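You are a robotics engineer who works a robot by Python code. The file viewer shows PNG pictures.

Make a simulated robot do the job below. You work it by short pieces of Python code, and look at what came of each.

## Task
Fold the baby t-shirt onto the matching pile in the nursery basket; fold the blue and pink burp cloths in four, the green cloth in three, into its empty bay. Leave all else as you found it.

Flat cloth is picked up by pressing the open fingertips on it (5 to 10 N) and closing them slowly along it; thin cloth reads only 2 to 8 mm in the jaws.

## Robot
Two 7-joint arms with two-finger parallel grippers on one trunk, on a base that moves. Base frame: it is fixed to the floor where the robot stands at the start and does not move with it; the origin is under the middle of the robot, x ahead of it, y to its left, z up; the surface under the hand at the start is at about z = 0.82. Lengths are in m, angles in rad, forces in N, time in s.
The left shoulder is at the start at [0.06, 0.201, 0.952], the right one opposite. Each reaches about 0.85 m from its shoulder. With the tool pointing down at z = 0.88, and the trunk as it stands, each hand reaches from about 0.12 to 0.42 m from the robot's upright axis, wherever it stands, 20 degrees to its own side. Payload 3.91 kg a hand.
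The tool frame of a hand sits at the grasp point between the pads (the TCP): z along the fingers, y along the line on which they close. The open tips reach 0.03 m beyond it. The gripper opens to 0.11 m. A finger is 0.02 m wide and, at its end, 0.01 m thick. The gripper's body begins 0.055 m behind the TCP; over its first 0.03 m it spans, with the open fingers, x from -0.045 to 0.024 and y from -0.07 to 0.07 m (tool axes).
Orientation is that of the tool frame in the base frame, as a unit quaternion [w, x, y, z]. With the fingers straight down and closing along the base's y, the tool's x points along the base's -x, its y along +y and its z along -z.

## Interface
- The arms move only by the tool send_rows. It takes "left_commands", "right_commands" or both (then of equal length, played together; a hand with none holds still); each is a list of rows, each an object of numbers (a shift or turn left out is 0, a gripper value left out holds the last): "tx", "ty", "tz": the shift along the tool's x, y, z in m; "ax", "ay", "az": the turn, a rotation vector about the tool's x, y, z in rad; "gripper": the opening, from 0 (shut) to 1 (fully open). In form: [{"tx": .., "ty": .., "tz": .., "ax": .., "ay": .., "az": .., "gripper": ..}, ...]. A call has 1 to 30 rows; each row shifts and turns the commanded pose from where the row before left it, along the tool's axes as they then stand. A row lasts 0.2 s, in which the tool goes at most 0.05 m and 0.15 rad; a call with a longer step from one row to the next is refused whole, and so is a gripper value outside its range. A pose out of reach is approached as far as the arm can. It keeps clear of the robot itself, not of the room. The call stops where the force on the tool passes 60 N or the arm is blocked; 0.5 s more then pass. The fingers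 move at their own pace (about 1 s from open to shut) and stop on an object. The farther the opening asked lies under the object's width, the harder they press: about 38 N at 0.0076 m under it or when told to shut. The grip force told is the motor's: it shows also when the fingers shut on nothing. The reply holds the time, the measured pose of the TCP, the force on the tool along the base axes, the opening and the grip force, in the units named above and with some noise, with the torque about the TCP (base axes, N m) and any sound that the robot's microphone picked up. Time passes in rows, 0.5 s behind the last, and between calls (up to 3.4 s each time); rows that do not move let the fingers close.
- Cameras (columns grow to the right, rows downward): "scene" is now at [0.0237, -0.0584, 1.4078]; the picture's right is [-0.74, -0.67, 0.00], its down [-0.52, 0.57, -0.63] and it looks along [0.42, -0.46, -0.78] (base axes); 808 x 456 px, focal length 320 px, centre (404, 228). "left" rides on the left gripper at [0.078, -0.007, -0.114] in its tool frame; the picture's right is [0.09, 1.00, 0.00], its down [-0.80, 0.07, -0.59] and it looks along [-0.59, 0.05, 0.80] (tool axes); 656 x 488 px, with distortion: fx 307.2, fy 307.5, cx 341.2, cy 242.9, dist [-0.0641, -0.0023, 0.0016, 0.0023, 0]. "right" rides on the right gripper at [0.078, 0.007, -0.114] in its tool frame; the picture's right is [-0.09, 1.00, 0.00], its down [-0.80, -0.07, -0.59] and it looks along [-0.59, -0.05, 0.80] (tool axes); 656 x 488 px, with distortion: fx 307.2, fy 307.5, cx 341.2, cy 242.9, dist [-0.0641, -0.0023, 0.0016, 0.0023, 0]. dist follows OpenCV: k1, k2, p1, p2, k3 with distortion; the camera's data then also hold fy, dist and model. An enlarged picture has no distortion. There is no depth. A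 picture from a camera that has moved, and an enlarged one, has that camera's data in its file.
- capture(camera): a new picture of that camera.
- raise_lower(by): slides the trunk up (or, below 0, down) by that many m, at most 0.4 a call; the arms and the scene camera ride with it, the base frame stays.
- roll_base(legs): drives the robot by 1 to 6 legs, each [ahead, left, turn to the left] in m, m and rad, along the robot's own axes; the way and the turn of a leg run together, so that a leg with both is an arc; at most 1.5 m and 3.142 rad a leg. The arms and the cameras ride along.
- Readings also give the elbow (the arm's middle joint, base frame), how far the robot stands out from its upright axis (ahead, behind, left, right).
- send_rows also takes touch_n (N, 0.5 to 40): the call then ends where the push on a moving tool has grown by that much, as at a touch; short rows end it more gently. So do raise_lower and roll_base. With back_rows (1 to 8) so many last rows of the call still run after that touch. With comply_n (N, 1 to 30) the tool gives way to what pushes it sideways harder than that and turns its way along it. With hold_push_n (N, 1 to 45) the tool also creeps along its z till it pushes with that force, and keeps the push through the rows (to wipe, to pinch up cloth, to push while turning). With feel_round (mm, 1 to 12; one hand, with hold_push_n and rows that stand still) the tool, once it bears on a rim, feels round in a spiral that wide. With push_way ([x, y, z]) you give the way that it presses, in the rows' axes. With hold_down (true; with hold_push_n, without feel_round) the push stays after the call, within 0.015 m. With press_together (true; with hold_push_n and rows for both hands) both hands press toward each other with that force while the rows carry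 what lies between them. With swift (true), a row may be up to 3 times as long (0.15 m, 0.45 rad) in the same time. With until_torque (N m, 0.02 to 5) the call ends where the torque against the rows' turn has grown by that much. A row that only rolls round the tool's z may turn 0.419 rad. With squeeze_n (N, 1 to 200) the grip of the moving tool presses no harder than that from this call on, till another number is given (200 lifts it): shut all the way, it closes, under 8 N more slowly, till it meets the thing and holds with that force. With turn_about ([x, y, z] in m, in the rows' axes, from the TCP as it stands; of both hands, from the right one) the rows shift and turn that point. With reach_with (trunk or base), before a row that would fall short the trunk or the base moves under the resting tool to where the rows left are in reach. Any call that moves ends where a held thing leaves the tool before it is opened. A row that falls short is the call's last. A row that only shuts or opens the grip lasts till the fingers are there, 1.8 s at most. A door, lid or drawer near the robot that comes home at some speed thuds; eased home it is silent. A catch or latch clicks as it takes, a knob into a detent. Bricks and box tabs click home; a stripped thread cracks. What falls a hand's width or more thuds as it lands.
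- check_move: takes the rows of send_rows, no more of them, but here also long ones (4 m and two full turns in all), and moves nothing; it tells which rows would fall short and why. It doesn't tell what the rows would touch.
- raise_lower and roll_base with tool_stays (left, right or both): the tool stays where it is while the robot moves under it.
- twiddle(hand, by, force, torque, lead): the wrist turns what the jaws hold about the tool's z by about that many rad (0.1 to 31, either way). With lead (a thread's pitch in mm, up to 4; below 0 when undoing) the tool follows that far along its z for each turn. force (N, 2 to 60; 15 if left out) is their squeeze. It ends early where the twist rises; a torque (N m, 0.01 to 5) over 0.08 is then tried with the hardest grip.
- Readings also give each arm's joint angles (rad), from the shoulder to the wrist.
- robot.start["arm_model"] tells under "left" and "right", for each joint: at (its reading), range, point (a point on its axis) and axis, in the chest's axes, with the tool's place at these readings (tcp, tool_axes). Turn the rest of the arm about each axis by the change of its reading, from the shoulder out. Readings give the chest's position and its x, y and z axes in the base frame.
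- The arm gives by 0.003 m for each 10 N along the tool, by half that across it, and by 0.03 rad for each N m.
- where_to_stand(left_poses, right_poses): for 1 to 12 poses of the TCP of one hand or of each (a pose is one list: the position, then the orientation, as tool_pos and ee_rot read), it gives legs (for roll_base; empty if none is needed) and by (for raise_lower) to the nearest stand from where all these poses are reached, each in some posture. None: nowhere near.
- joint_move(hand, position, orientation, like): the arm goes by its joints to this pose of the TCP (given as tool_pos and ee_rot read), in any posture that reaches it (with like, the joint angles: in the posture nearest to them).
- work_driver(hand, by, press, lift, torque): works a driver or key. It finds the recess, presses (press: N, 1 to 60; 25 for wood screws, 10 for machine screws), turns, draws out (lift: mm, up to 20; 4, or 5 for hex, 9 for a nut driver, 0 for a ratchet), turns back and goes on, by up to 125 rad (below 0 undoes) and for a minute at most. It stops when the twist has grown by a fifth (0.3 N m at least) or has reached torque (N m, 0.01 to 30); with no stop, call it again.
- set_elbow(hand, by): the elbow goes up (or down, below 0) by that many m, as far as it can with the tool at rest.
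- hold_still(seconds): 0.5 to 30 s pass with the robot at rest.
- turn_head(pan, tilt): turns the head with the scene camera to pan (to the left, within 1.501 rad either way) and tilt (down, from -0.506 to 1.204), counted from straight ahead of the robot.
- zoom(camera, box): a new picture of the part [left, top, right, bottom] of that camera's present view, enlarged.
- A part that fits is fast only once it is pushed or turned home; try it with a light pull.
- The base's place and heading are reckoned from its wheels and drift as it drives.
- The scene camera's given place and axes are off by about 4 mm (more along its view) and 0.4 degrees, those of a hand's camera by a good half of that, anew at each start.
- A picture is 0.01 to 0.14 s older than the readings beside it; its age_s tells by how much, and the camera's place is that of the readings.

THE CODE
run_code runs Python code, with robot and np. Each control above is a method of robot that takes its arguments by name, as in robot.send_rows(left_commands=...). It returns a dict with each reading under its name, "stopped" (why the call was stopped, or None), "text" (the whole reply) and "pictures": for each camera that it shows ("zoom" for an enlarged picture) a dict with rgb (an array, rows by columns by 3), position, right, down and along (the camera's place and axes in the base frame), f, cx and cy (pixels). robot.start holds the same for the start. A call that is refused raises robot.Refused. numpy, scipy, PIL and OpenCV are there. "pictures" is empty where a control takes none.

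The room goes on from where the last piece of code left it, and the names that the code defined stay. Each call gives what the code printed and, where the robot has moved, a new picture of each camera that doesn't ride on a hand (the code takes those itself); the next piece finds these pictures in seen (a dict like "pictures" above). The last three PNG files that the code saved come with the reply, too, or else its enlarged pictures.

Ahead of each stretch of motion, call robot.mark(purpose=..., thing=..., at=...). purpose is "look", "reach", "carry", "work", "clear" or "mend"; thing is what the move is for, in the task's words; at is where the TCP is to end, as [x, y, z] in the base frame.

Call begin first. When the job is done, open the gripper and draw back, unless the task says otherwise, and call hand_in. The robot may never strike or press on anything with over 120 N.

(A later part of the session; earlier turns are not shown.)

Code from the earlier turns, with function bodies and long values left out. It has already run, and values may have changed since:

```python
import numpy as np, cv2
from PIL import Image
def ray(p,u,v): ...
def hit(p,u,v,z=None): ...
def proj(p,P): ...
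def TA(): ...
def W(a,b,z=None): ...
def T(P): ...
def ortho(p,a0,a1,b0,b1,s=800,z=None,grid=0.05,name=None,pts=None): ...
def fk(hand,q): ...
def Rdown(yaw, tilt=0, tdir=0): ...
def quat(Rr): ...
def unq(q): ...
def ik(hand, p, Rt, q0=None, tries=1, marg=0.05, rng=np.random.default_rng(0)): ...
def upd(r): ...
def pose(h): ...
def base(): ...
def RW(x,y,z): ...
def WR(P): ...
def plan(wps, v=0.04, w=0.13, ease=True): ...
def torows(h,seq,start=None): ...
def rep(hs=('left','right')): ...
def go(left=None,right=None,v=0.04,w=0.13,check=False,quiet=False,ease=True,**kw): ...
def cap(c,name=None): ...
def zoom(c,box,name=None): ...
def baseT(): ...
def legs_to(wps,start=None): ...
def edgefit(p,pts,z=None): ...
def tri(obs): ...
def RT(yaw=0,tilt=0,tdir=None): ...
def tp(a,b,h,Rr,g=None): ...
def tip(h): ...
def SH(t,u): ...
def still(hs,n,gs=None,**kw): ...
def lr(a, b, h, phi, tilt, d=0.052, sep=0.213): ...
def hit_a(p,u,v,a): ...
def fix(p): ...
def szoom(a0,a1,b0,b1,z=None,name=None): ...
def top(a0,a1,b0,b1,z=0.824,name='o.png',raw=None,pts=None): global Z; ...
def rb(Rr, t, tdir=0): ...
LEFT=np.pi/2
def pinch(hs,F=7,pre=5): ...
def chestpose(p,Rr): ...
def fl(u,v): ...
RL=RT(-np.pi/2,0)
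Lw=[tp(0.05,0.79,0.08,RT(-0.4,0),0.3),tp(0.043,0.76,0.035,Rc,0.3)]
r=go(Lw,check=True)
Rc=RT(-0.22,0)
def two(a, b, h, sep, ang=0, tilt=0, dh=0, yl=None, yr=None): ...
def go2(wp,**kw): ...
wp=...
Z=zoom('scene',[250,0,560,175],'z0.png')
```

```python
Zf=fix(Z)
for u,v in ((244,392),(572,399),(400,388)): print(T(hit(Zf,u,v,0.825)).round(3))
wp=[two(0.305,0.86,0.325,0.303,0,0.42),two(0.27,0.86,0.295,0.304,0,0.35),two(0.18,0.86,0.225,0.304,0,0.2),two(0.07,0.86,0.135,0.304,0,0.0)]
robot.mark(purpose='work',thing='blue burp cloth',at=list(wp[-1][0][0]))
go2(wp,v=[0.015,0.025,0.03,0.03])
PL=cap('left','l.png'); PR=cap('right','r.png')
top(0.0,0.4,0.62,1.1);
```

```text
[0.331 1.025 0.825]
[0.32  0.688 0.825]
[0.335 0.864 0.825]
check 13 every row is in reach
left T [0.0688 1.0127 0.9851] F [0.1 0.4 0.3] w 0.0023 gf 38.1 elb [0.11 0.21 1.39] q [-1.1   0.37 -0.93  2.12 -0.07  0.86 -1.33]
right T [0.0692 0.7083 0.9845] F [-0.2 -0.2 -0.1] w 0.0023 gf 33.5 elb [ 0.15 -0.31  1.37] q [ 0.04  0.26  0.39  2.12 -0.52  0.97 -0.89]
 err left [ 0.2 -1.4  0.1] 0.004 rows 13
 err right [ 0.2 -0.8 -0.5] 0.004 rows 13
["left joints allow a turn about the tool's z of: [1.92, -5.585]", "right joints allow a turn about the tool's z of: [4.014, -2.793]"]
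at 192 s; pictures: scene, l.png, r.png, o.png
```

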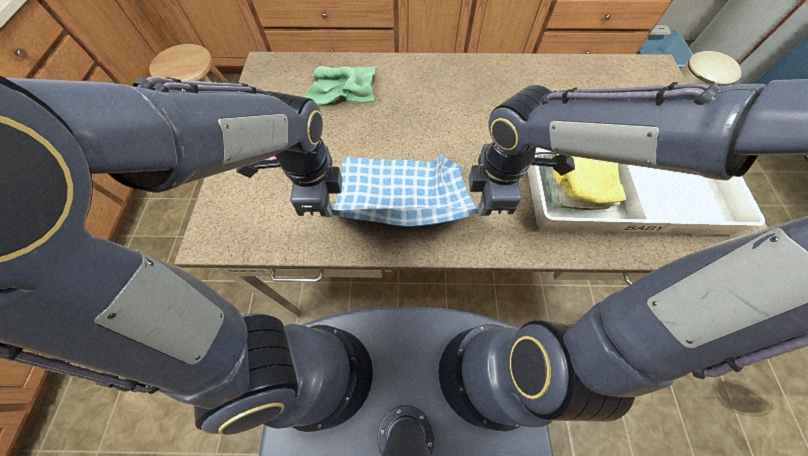

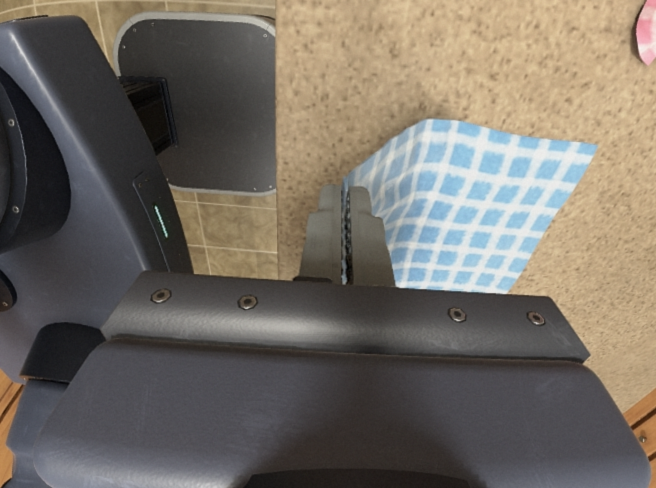

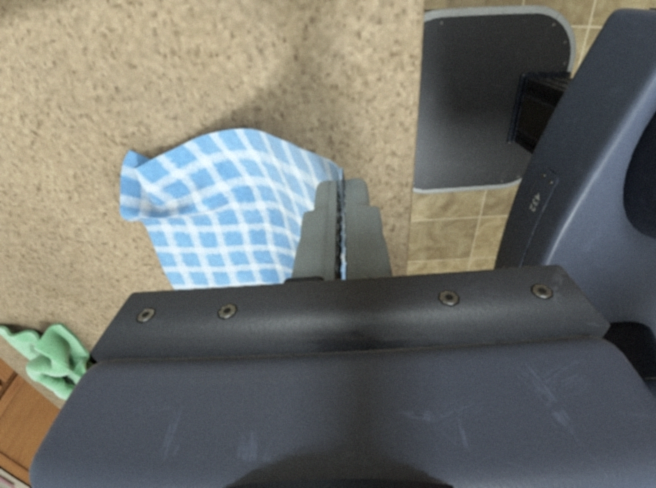

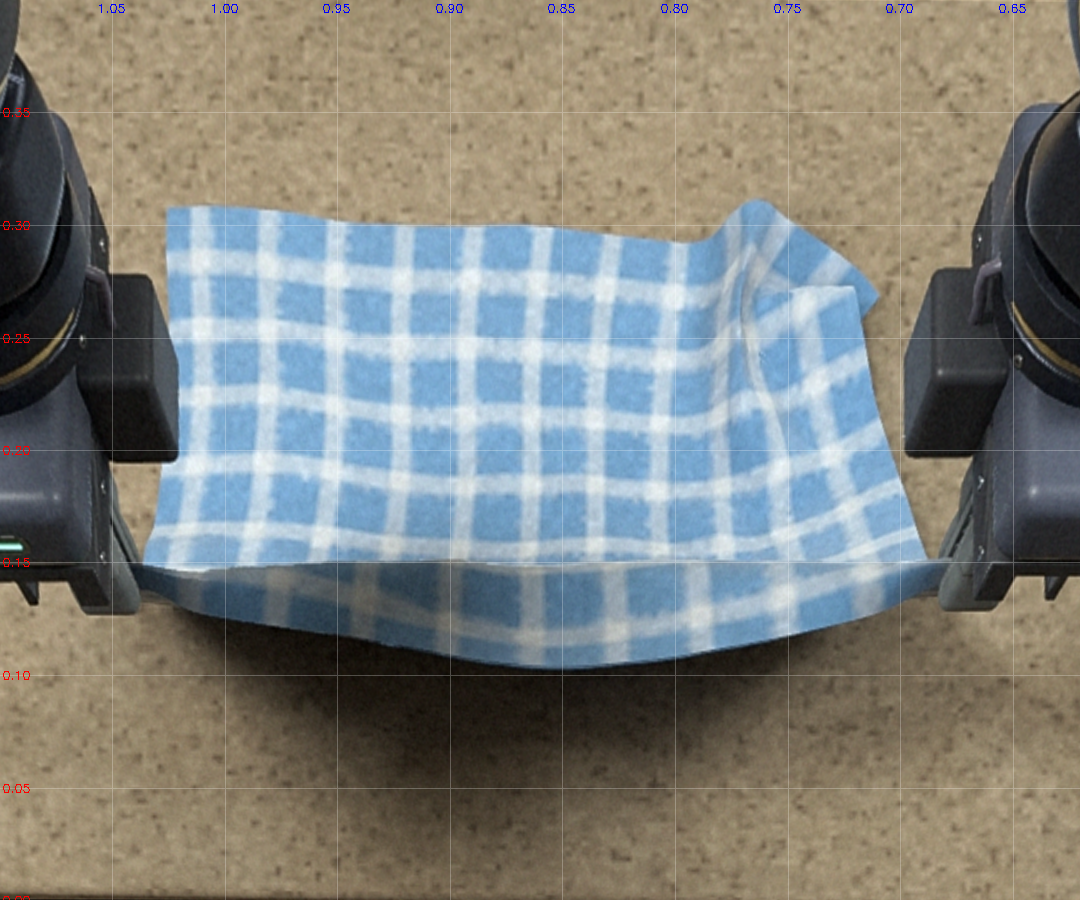

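```python
wp=[two(0.0,0.86,0.10,0.305,0,-0.15)]
go2(wp,v=0.025)
PL=cap('left','l.png'); PR=cap('right','r.png')
top(0.0,0.4,0.62,1.1);
```

```text
check 4 every row is in reach
left T [0.005  1.0124 0.9498] F [-0.1  1.   0.3] w 0.0023 gf 38.3 elb [0.12 0.2  1.39] q [-1.08  0.39 -0.9   2.28 -0.01  0.84 -1.35]
right T [0.0047 0.7073 0.9498] F [-0.3 -0.2 -0.2] w 0.0023 gf 34.2 elb [ 0.15 -0.32  1.36] q [ 0.05  0.27  0.39  2.28 -0.48  0.93 -0.86]
 err left [-0.3  0.5  0.1] 0.004 rows 4
 err right [0.  0.3 0.1] 0.004 rows 4
["left joints allow a turn about the tool's z of: [1.92, -5.585]", "right joints allow a turn about the tool's z of: [4.014, -2.967]"]
at 194 s; pictures: scene, l.png, r.png, o.png
```

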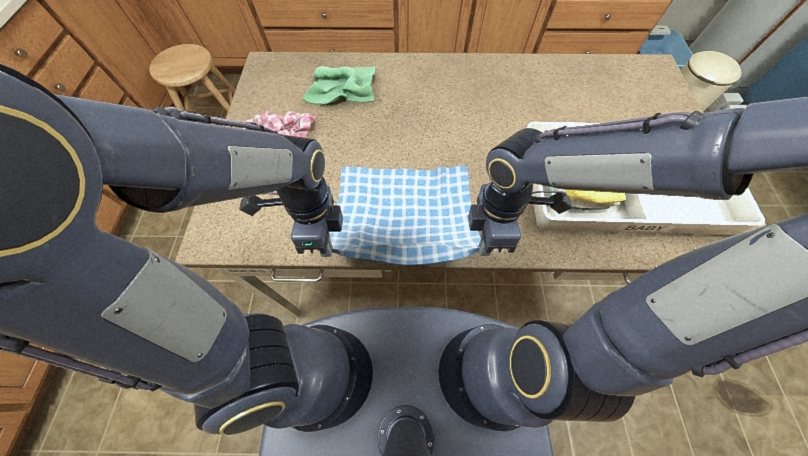

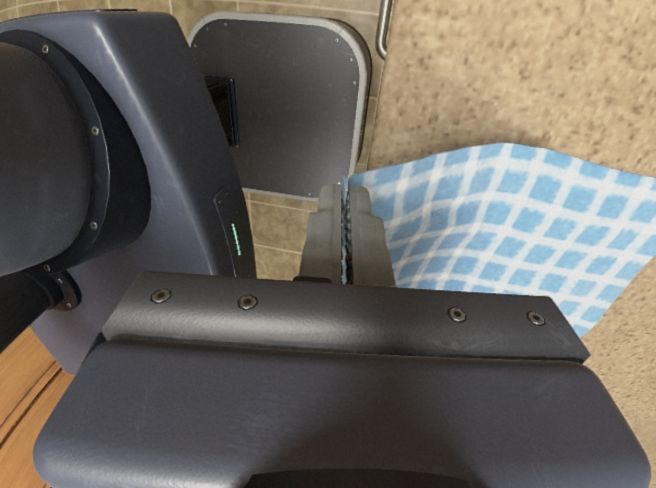

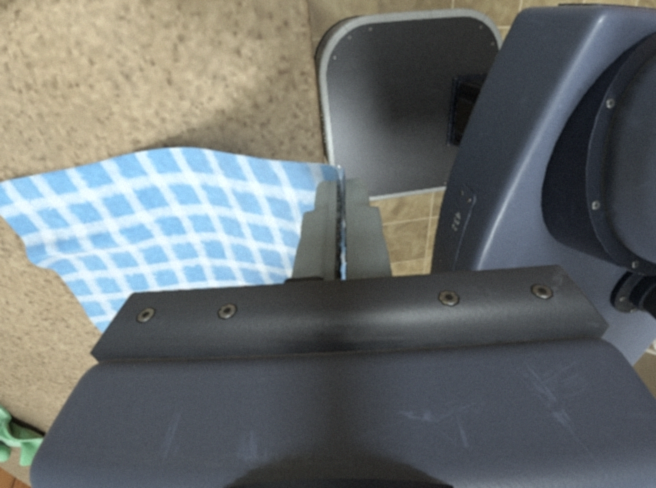

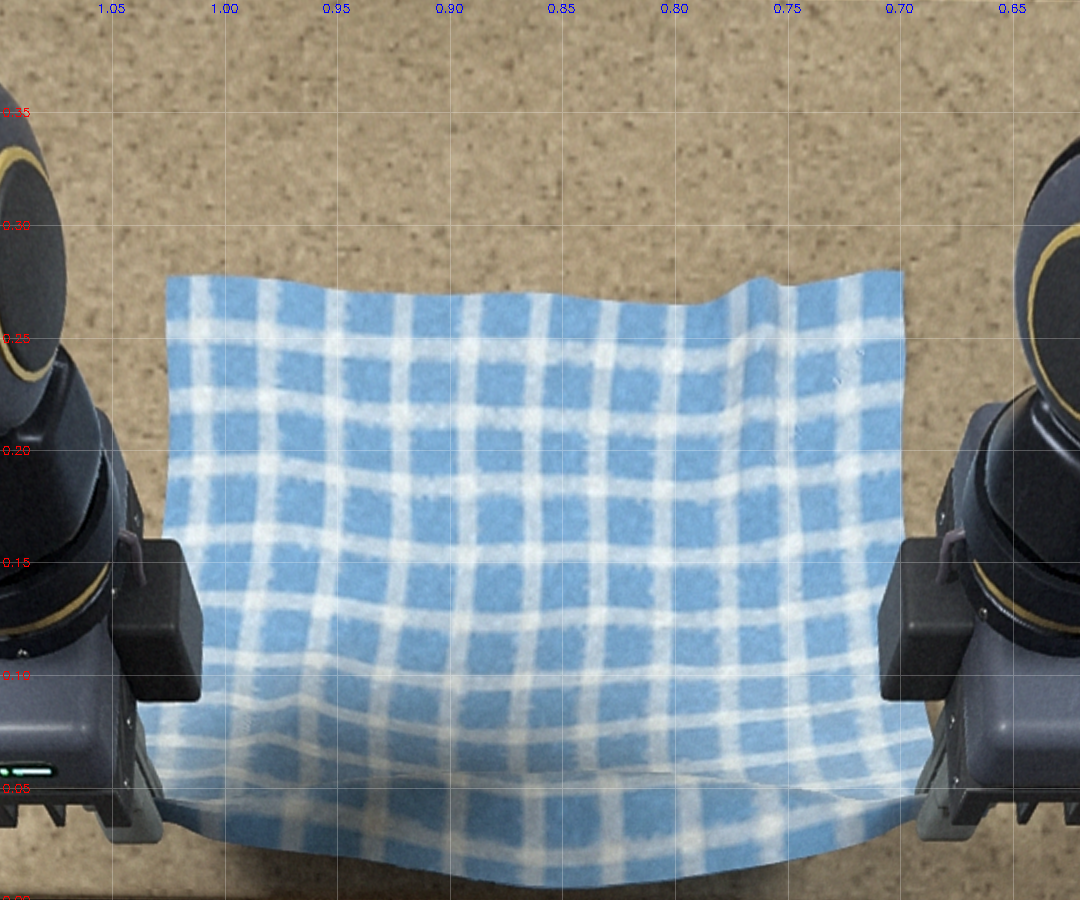

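```python
bc=0.8625
wp=[two(0.08,bc,0.118,0.304,0,-0.2),two(0.17,bc,0.088,0.303,0,-0.3),two(0.225,bc,0.043,0.302,0,-0.42),two(0.252,bc,0.015,0.302,0,-0.5)]
robot.mark(purpose='work',thing='blue burp cloth',at=list(wp[-1][0][0]))
go2(wp,v=[0.032,0.032,0.028,0.018])
PL=cap('left','l.png'); PR=cap('right','r.png')
top(0.0,0.4,0.62,1.1);
```

```text
check 12 every row is in reach
left T [0.2668 1.0131 0.8606] F [0.  0.7 0.3] w 0.0023 gf 38.2 elb [0.37 0.14 1.19] q [-0.32  1.26 -0.62  0.92  0.25  1.57 -1.61]
right T [0.2664 0.7109 0.8613] F [ 0.3 -0.3 -0.5] w 0.0023 gf 33.4 elb [ 0.37 -0.25  1.17] q [ 0.05  1.21  0.29  0.91 -0.51  1.63 -1.22]
 err left [ 0.   0.6 -0.7] 0.007 rows 12
 err right [ 0.4  0.4 -0. ] 0.003 rows 12
["left joints allow a turn about the tool's z of: [1.571, -4.887]", "right joints allow a turn about the tool's z of: [4.712, -1.92]"]
at 197 s; pictures: scene, l.png, r.png, o.png
```

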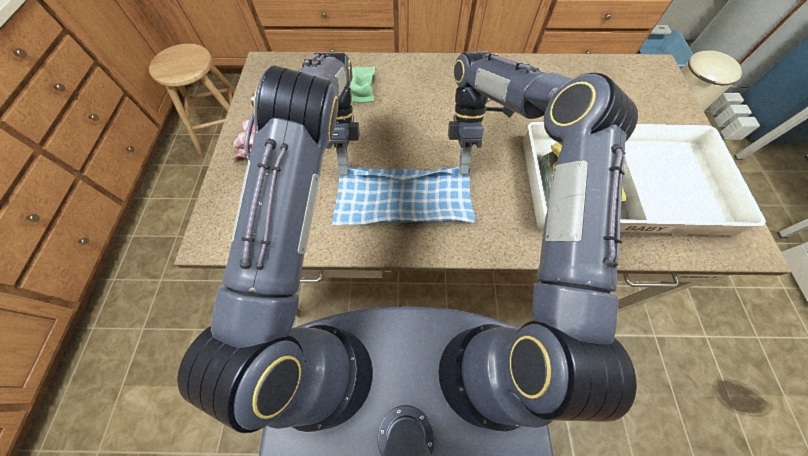

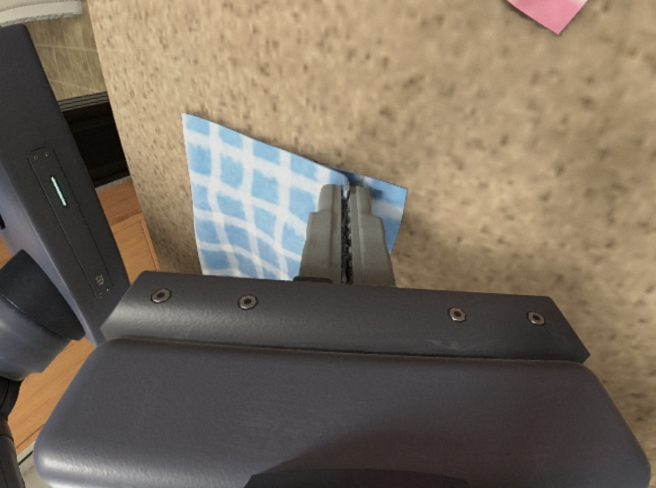

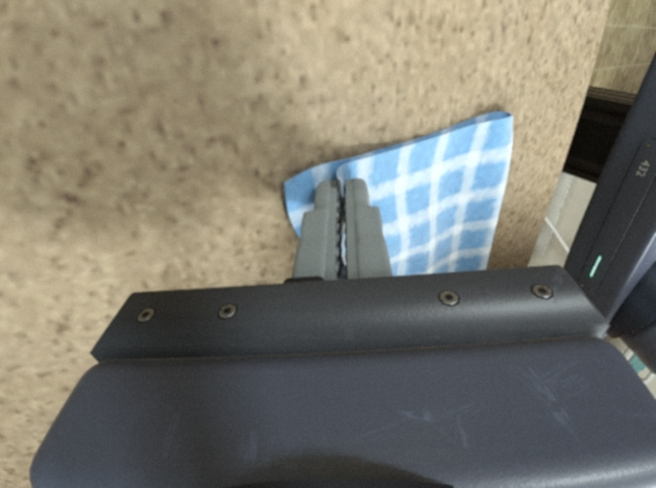

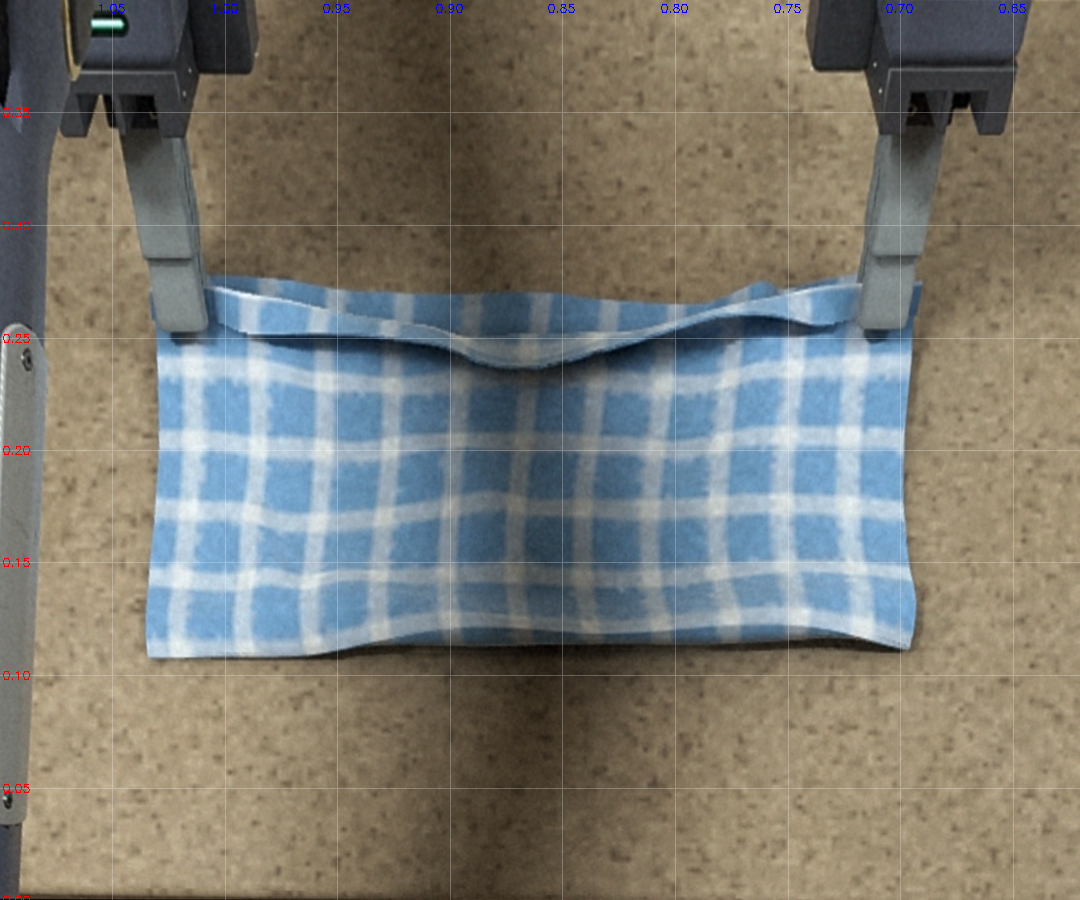

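```python
robot.mark(purpose='clear',thing='blue burp cloth',at=list(W(0.28,1.01,0.95)))
still(['left','right'],2,gs=[0.1,0.17])
wp=[two(0.275,bc,0.018,0.302,0,-0.5),two(0.295,bc,0.035,0.302,0,-0.42),two(0.29,bc,0.10,0.30,0,-0.1)]
go2(wp,v=[0.014,0.02,0.035])
PL=cap('left','l.png'); PR=cap('right','r.png')
top(0.0,0.4,0.62,1.1);
```

```text
check 7 every row is in reach
left T [0.2929 1.012  0.95  ] F [-0.1  1.   0.4] w 0.0185 gf 0.1 elb [0.3  0.14 1.29] q [-0.5   0.97 -0.7   1.19  0.23  1.24 -1.61]
right T [0.2925 0.7124 0.9501] F [ 0.  -0.3  0. ] w 0.0185 gf 0.0 elb [ 0.32 -0.27  1.26] q [ 0.    0.89  0.3   1.18 -0.58  1.32 -1.13]
 err left [0.5 0.2 0.1] 0.002 rows 7
 err right [ 0.4 -0.3  0.2] 0.006 rows 7
["left joints allow a turn about the tool's z of: [1.745, -5.061]", "right joints allow a turn about the tool's z of: [4.887, -2.094]"]
at 205 s; pictures: scene, l.png, r.png, o.png
```

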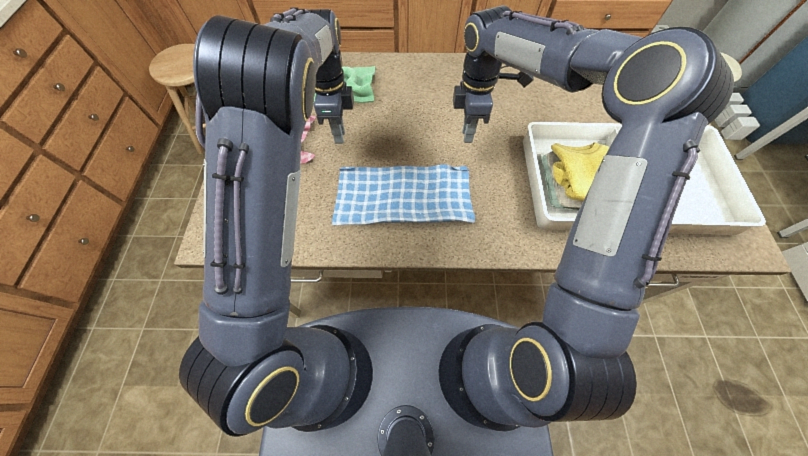

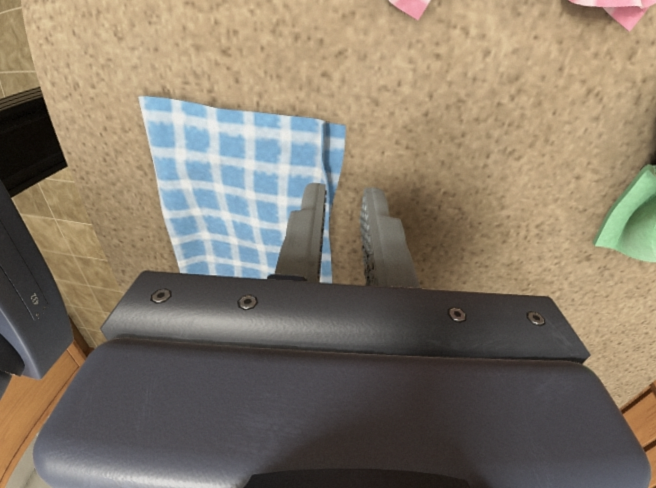

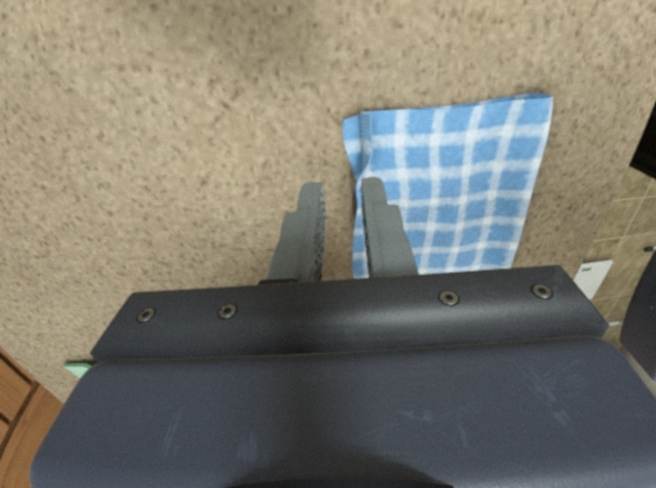

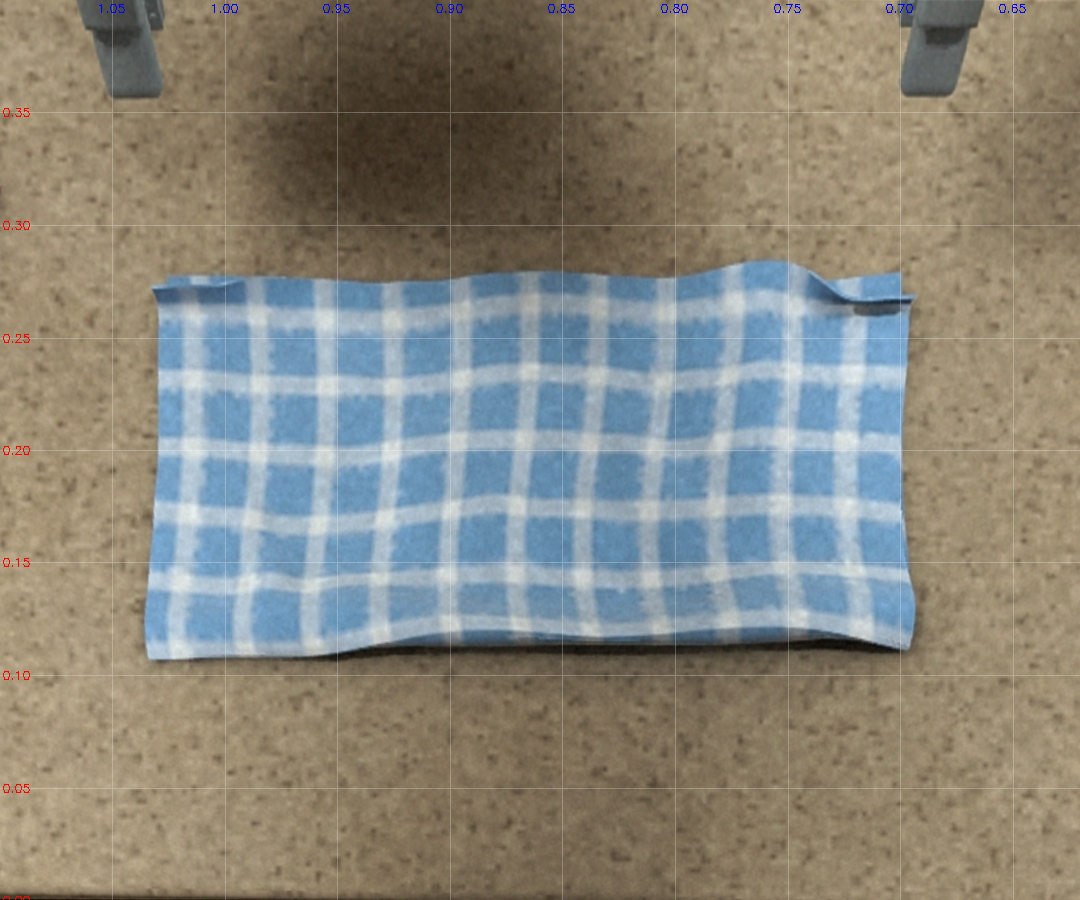

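```python
print('R',T(hit(PR,552,96,0.825)).round(4),T(hit(PR,343,120,0.823)).round(4))
RnL=rb(rb(RT(0,0),0.18),0.04,LEFT); RfR=rb(rb(RT(np.pi,0),-0.18),0.04,LEFT)
Lw=[tp(0.19,0.90,0.11,RT(-0.8,0),0.3),tp(0.13,0.75,0.08,rb(RT(-0.15,0),0.15),0.3),tp(0.127,0.710,0.035,RnL,0.3)]
Rw=[tp(0.29,0.70,0.10,RT(2.3,0),0.3),tp(0.27,0.705,0.07,rb(RT(3.0,0),-0.15),0.3),tp(0.257,0.710,0.035,RfR,0.3)]
r=go(Lw,Rw,check=True)
if 'every row is in reach' in r['text']:
    robot.mark(purpose='reach',thing='blue burp cloth',at=list(Lw[-1][0]))
    go(Lw,Rw,v=[0.04,0.04,0.025])
    PL=cap('left'); PR=cap('right')
    a=ortho(PL,0.07,0.21,0.64,0.78,s=4000,z=0.824,name='l.png',grid=0.01,pts=[(0.127,0.71)]);
    b=ortho(PR,0.18,0.32,0.64,0.78,s=4000,z=0.824,name='r.png',grid=0.01,pts=[(0.257,0.71)]);
```

```text
R [0.1106 0.6929 0.825 ] [0.2775 0.6968 0.823 ]
check 15 every row is in reach
left T [0.1227 0.7093 0.8834] F [0.3 0.7 0.5] w 0.0315 gf 0.1 elb [ 0.1  -0.08  1.24] q [-1.44  1.35 -0.96  1.52  0.76  0.89  0.36]
right T [0.2623 0.7086 0.884 ] F [ 0.3 -0.2 -0.2] w 0.0315 gf 0.1 elb [ 0.34 -0.32  1.2 ] q [ 0.23  1.01  0.59  1.3  -0.79  1.31 -2.58]
 err left [-1.1  0.6 -1.1] 0.004 rows 15
 err right [ 0.2  0.  -0.5] 0.001 rows 15
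["left joints allow a turn about the tool's z of: [4.538, -1.92]", "right joints allow a turn about the tool's z of: [4.014, -0.524]"]
at 209 s; pictures: scene, l.png, r.png
```

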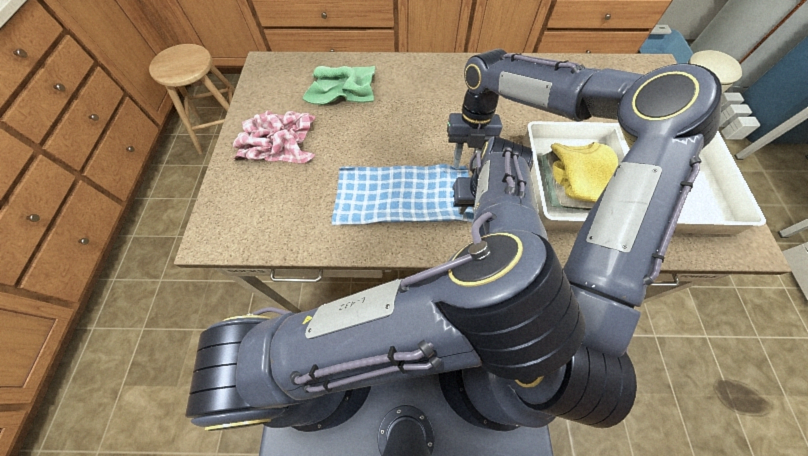

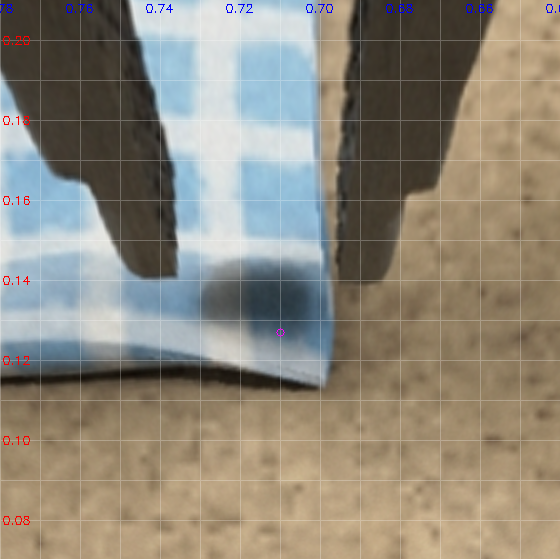

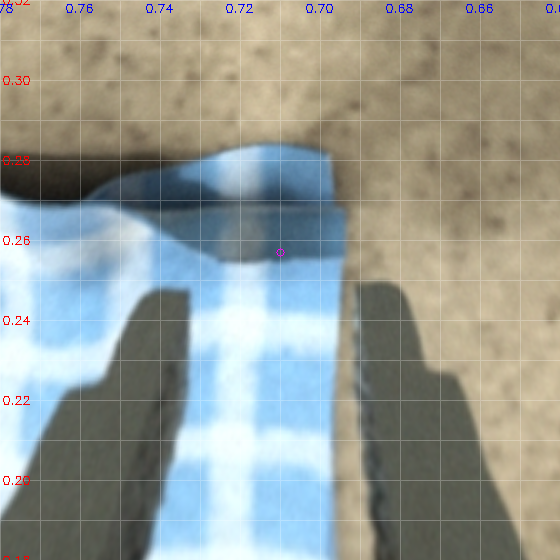

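```python
go([tp(0.129,0.709,0.010,RnL)],[tp(0.256,0.7075,0.010,RfR)],v=0.014,quiet=True)
robot.mark(purpose='work',thing='blue burp cloth',at=list(pose('left')[0]))
pinch(['left','right'],F=7)
PL=cap('left','l.png'); PR=cap('right','r.png')
S=fix(cap('scene')); ortho(S,0.04,0.42,0.02,0.58,s=1600,z=0.885,name='o.png');
```

```text
left tip [0.131  0.71   0.0032] w 0.0094 gf 37.6 F [-2.3, 0.3, 7.6]
right tip [0.255  0.7071 0.0039] w 0.0061 gf 9.9 F [1.3, 1.9, 6.8]
at 219 s; pictures: scene, l.png, r.png, o.png
```

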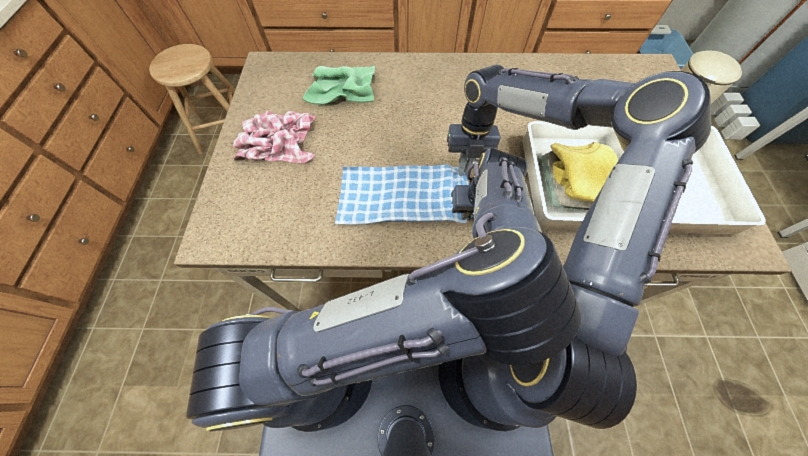

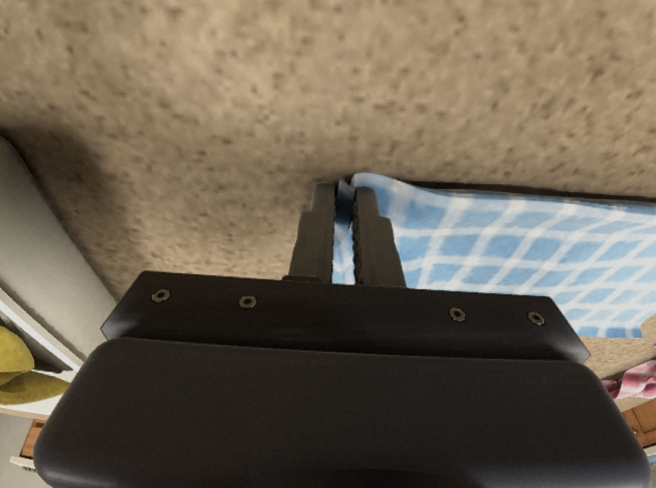

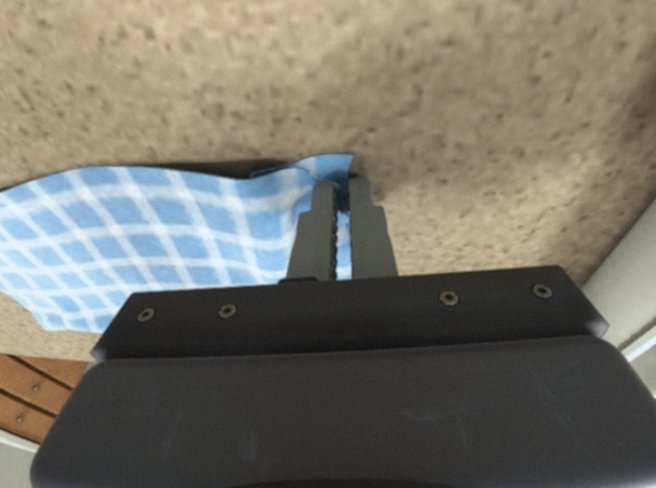

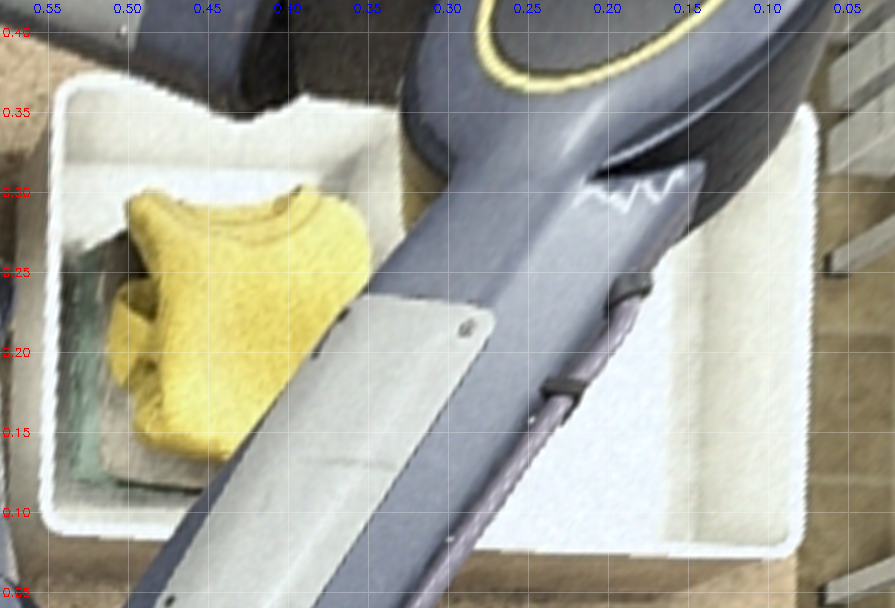

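```python
def twl(a,b,h,sep,ang=0,tilt=0,lean=0.18,dh=0):
    # side by side on an edge, wrists leaning apart
    d=np.array([-np.sin(ang),np.cos(ang)])*sep/2
    Rl_=rb(RT(-np.pi/2+ang,lean),tilt,ang if False else 0); Rr2=rb(RT(np.pi/2+ang,lean),tilt,0)
    return tp(a+d[0],b+d[1],h+dh/2,Rl_),tp(a-d[0],b-d[1],h-dh/2,Rr2)
print(np.linalg.norm(tip('left')-tip('right')))
wp=[twl(0.193,0.72,0.05,0.126,np.pi/2),twl(0.205,0.79,0.20,0.128,1.15,0.1),twl(0.225,0.84,0.33,0.13,0.5,0.35),twl(0.24,0.80,0.415,0.13,0,0.55)]
robot.mark(purpose='carry',thing='blue burp cloth',at=list(W(0.3,0.22,0.87)))
go2(wp,v=[0.02,0.035,0.035,0.035])
PL=cap('left','l.png'); PR=cap('right','r.png')
Z=zoom('scene',[280,0,620,192],'z0.png')
```

```text
0.1240358417598567
check 19 every row is in reach
left T [0.2275 0.8717 1.2554] F [0.5 1.7 1.1] w 0.0036 gf 37.6 elb [0.11 0.15 1.39] q [-1.28  0.52 -0.99  1.27  0.09  1.12 -1.27]
right T [0.2266 0.732  1.2568] F [-0.9 -0.3  0.2] w 0.0017 gf 37.6 elb [ 0.13 -0.31  1.37] q [-0.04  0.21  0.5   1.37 -0.5   1.2  -1.12]
 err left [-2.8  1.6 -4.8] 0.005 rows 19
 err right [-3.1  0.2 -3.4] 0.011 rows 19
["left joints allow a turn about the tool's z of: [1.92, -4.887]", "right joints allow a turn about the tool's z of: [4.189, -1.92]"]
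at 225 s; pictures: scene, l.png, r.png, z0.png
```

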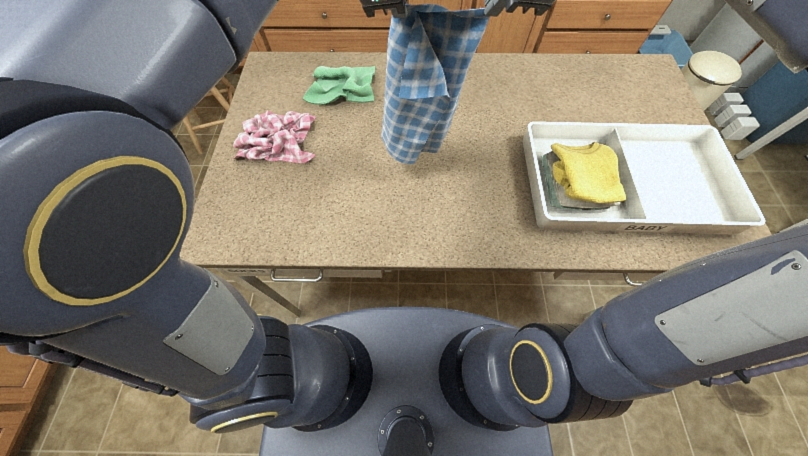

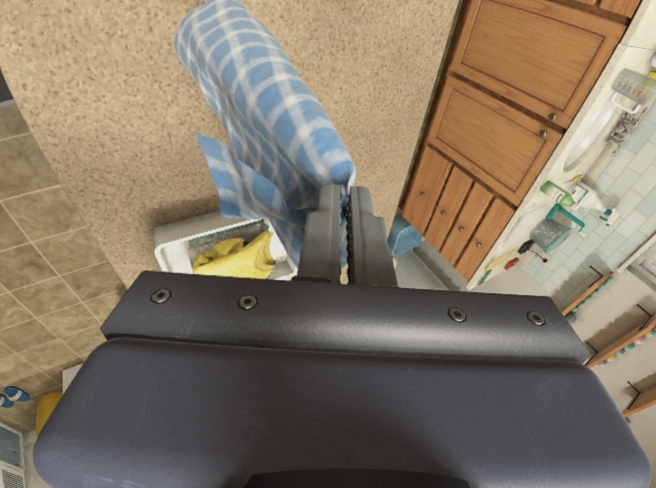

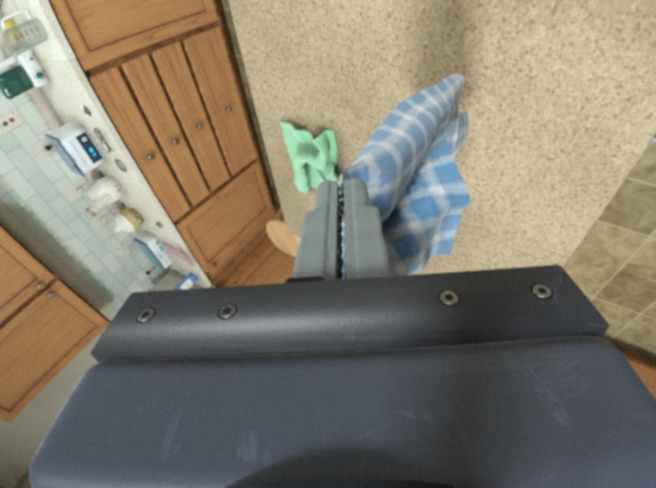

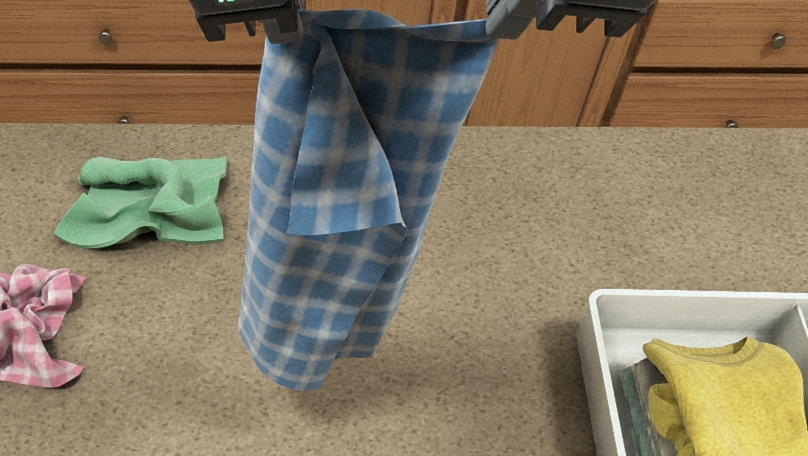

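```python
robot.mark(purpose='mend',thing='blue burp cloth',at=list(W(0.24,0.95,1.05)))
still(['left'],2,gs=[0.2,0.35])
Ra=RT(-np.pi/2,1.1)
Lw=[tp(0.24,0.90,0.43,rb(RT(-np.pi/2,0.3),0.45),0.4),tp(0.24,0.96,0.35,rb(RT(-np.pi/2,0.7),0.2)),tp(0.24,0.96,0.24,Ra)]
Rw=[tp(0.24,0.74,0.425,rb(RT(np.pi/2,0.15),0.55)),tp(0.24,0.75,0.45,rb(RT(np.pi/2,0.2),0.55)),tp(0.24,0.76,0.48,rb(RT(np.pi/2,0.3),0.6))]
r=go(Lw,Rw,check=True)
if 'every row is in reach' in r['text']:
    go(Lw,Rw,v=0.035)
    upd(robot.hold_still(seconds=1.0))
    PL=cap('left','l.png'); PR=cap('right','r.png')
    Z=zoom('scene',[290,0,650,203],'z0.png')
```

```text
check 10 every row is in reach
left T [0.2398 0.9858 1.0735] F [-2.   4.3  3. ] w 0.0436 gf 0.0 elb [0.26 0.24 1.33] q [-0.27  0.65 -0.62  1.49  1.08  1.51 -2.18]
right T [0.2229 0.7517 1.324 ] F [-0.7 -0.1 -0.1] w 0.0017 gf 37.9 elb [ 0.13 -0.31  1.37] q [-0.08  0.22  0.55  1.19 -0.43  1.28 -1.17]
 err left [ 0.9  0.4 -0.1] 0.01 rows 10
 err right [ 0.1 -1.   0.3] 0.004 rows 10
["left joints allow a turn about the tool's z of: [0.873, -5.236]", "right joints allow a turn about the tool's z of: [4.189, -1.92]"]
at 233 s; pictures: scene, l.png, r.png, z0.png
```

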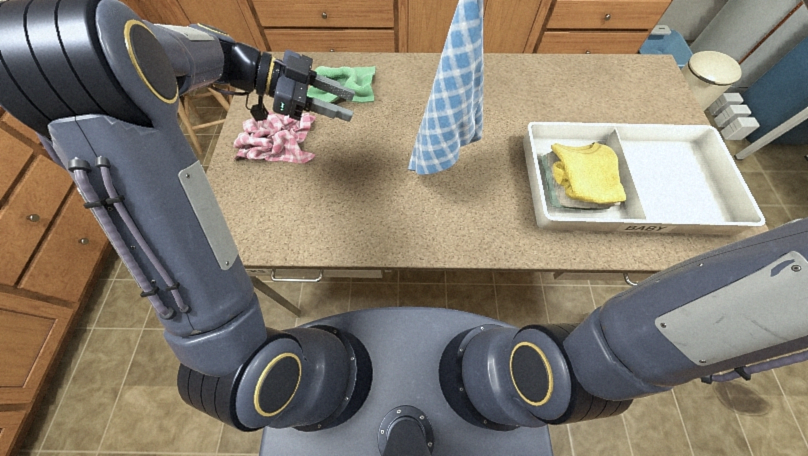

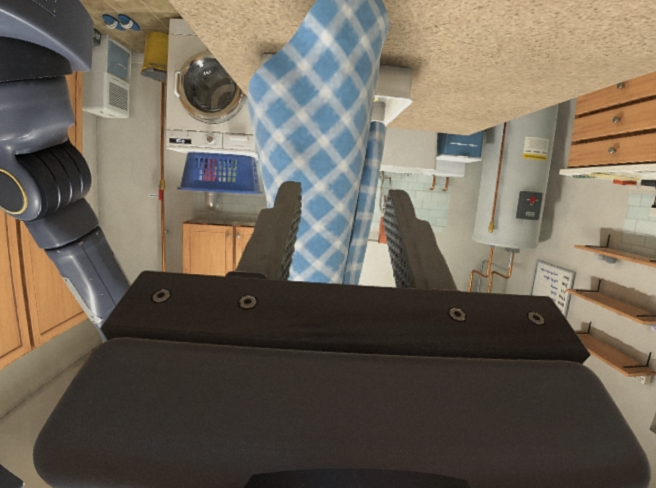

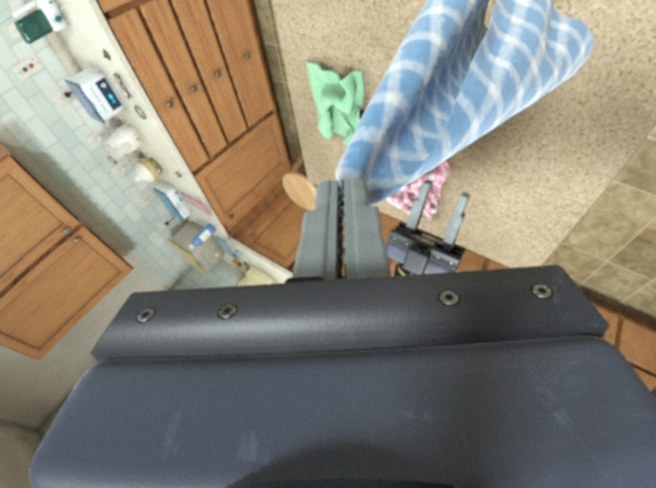

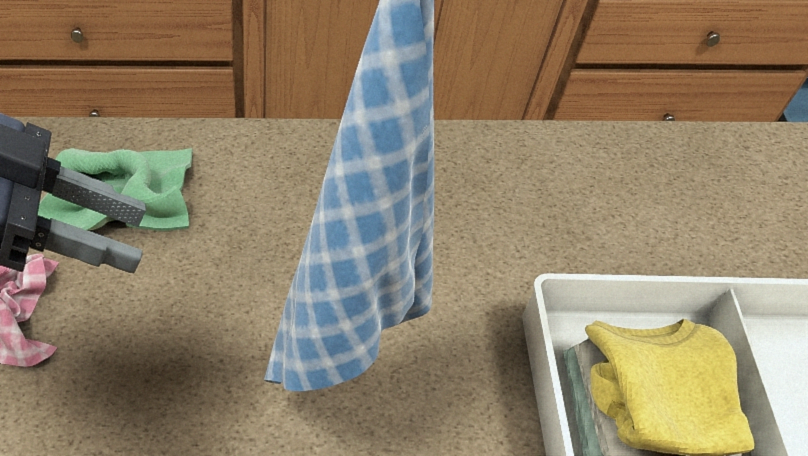

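```python
Zl=zoom('left',[170,0,490,240]); Image.fromarray(Zl['rgb'][::-1,::-1]).resize((984,733),Image.LANCZOS).save('l.png')
Zr=zoom('right',[330,0,630,223]); Image.fromarray(Zr['rgb'][::-1,::-1]).resize((984,733),Image.LANCZOS).save('r.png')
Z=fix(zoom('scene',[370,80,550,182],'z0.png'))
```

```text
at 233 s; pictures: l.png, r.png, z0.png
```

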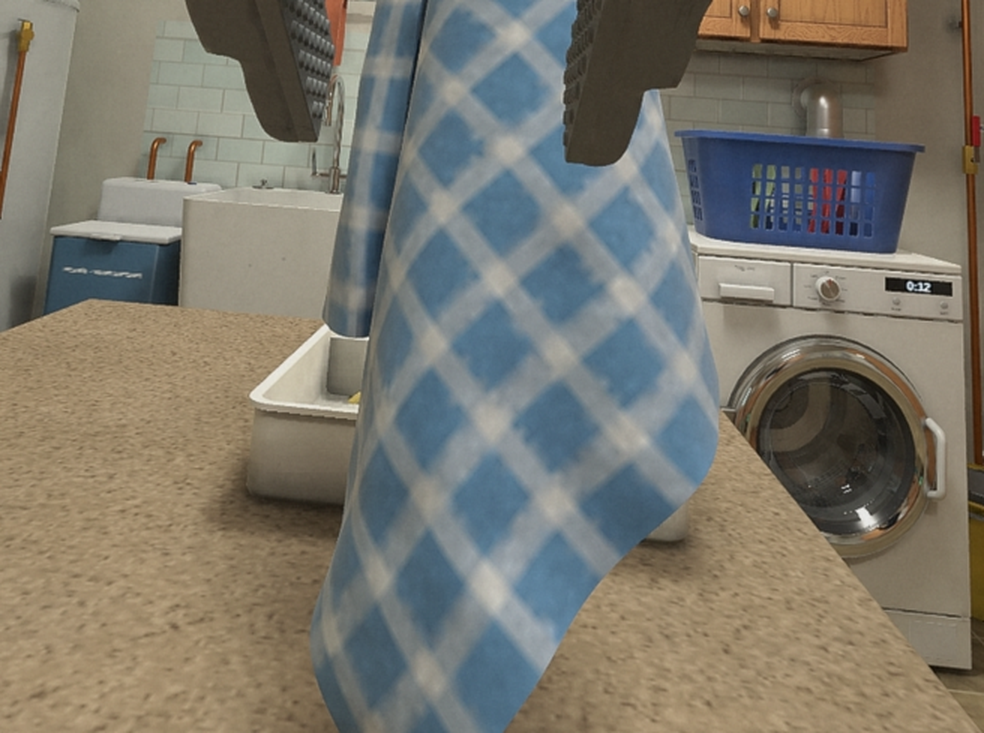

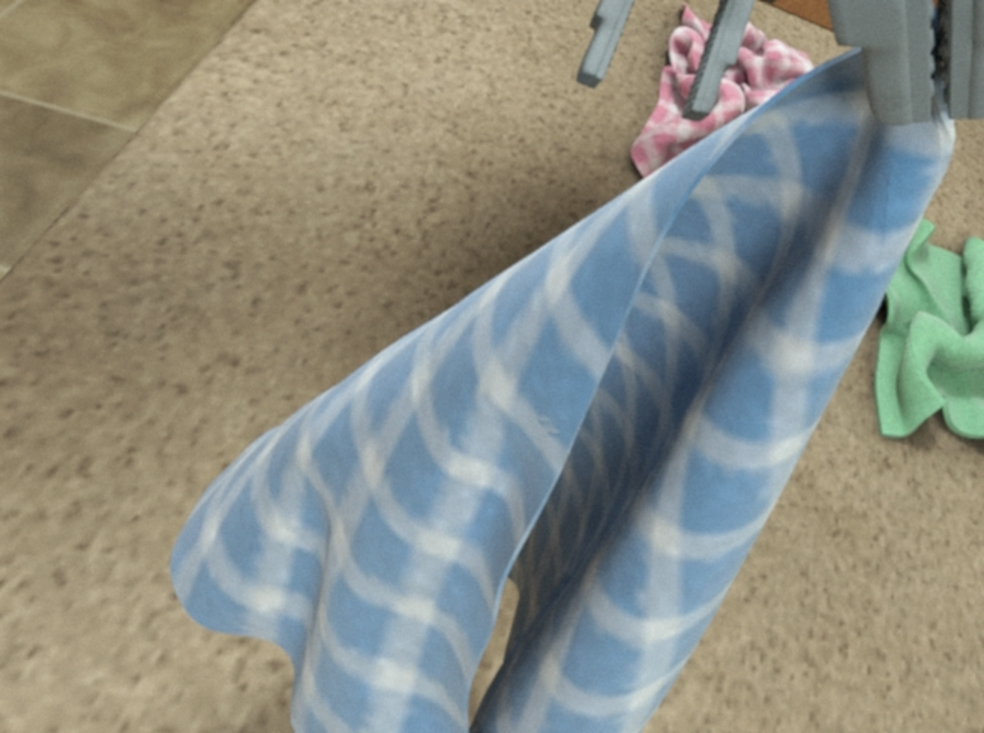

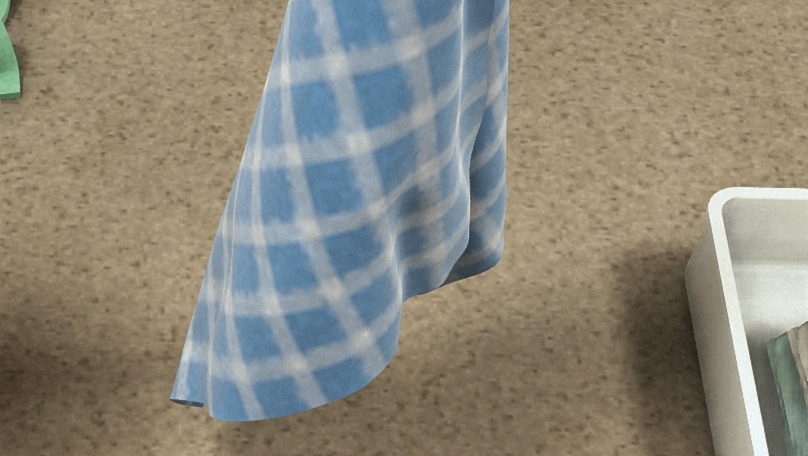

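```python
hd=-0.44
def yawed(y,tilt): return rb(RT(y,0),tilt,hd)
Rw=[tp(0.16,0.81,0.48,yawed(0.6,0.45)),tp(0.085,0.865,0.455,yawed(-0.3,0.3)),tp(0.135,0.842,0.39,yawed(-0.44,0.25)),tp(0.25,0.788,0.265,yawed(-0.44,0.15)),tp(0.375,0.73,0.12,yawed(-0.44,0.1))]
Lw=[tp(0.23,1.03,0.24,RT(-np.pi/2,0.75),0.3),tp(0.21,1.08,0.23,RT(-np.pi/2,0.35)),tp(0.2,1.10,0.21,RT(-np.pi/2,0.15)),tp(0.19,1.11,0.19,RT(-np.pi/2,0.05)),tp(0.18,1.11,0.17,RL)]
r=go(Lw,Rw,check=True)
if 'every row is in reach' in r['text']:
    robot.mark(purpose='mend',thing='blue burp cloth',at=list(Rw[-1][0]))
    go(Lw,Rw,v=0.032)
    PL=cap('left','l.png')
    top(0.0,0.45,0.58,1.1,raw='z0.png');
```

```text
check 28 every row is in reach
left T [0.1799 1.1094 1.0203] F [0.2 0.6 0.5] w 0.0335 gf 0.0 elb [0.19 0.18 1.37] q [-0.79  0.57 -1.07  1.69  0.17  1.09 -1.83]
right T [0.3718 0.7317 0.9692] F [0. 0. 0.] w 0.0017 gf 37.6 elb [ 0.34 -0.23  1.24] q [-0.12  1.01  0.18  0.89 -0.58  1.29  0.82]
 err left [0.5 0.2 0.3] 0.005 rows 31
 err right [-0.1 -0.6 -0.7] 0.003 rows 31
["left joints allow a turn about the tool's z of: [1.396, -5.585]", "right joints allow a turn about the tool's z of: [2.443, -4.014]"]
at 241 s; pictures: scene, l.png, z0.png, o.png
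```

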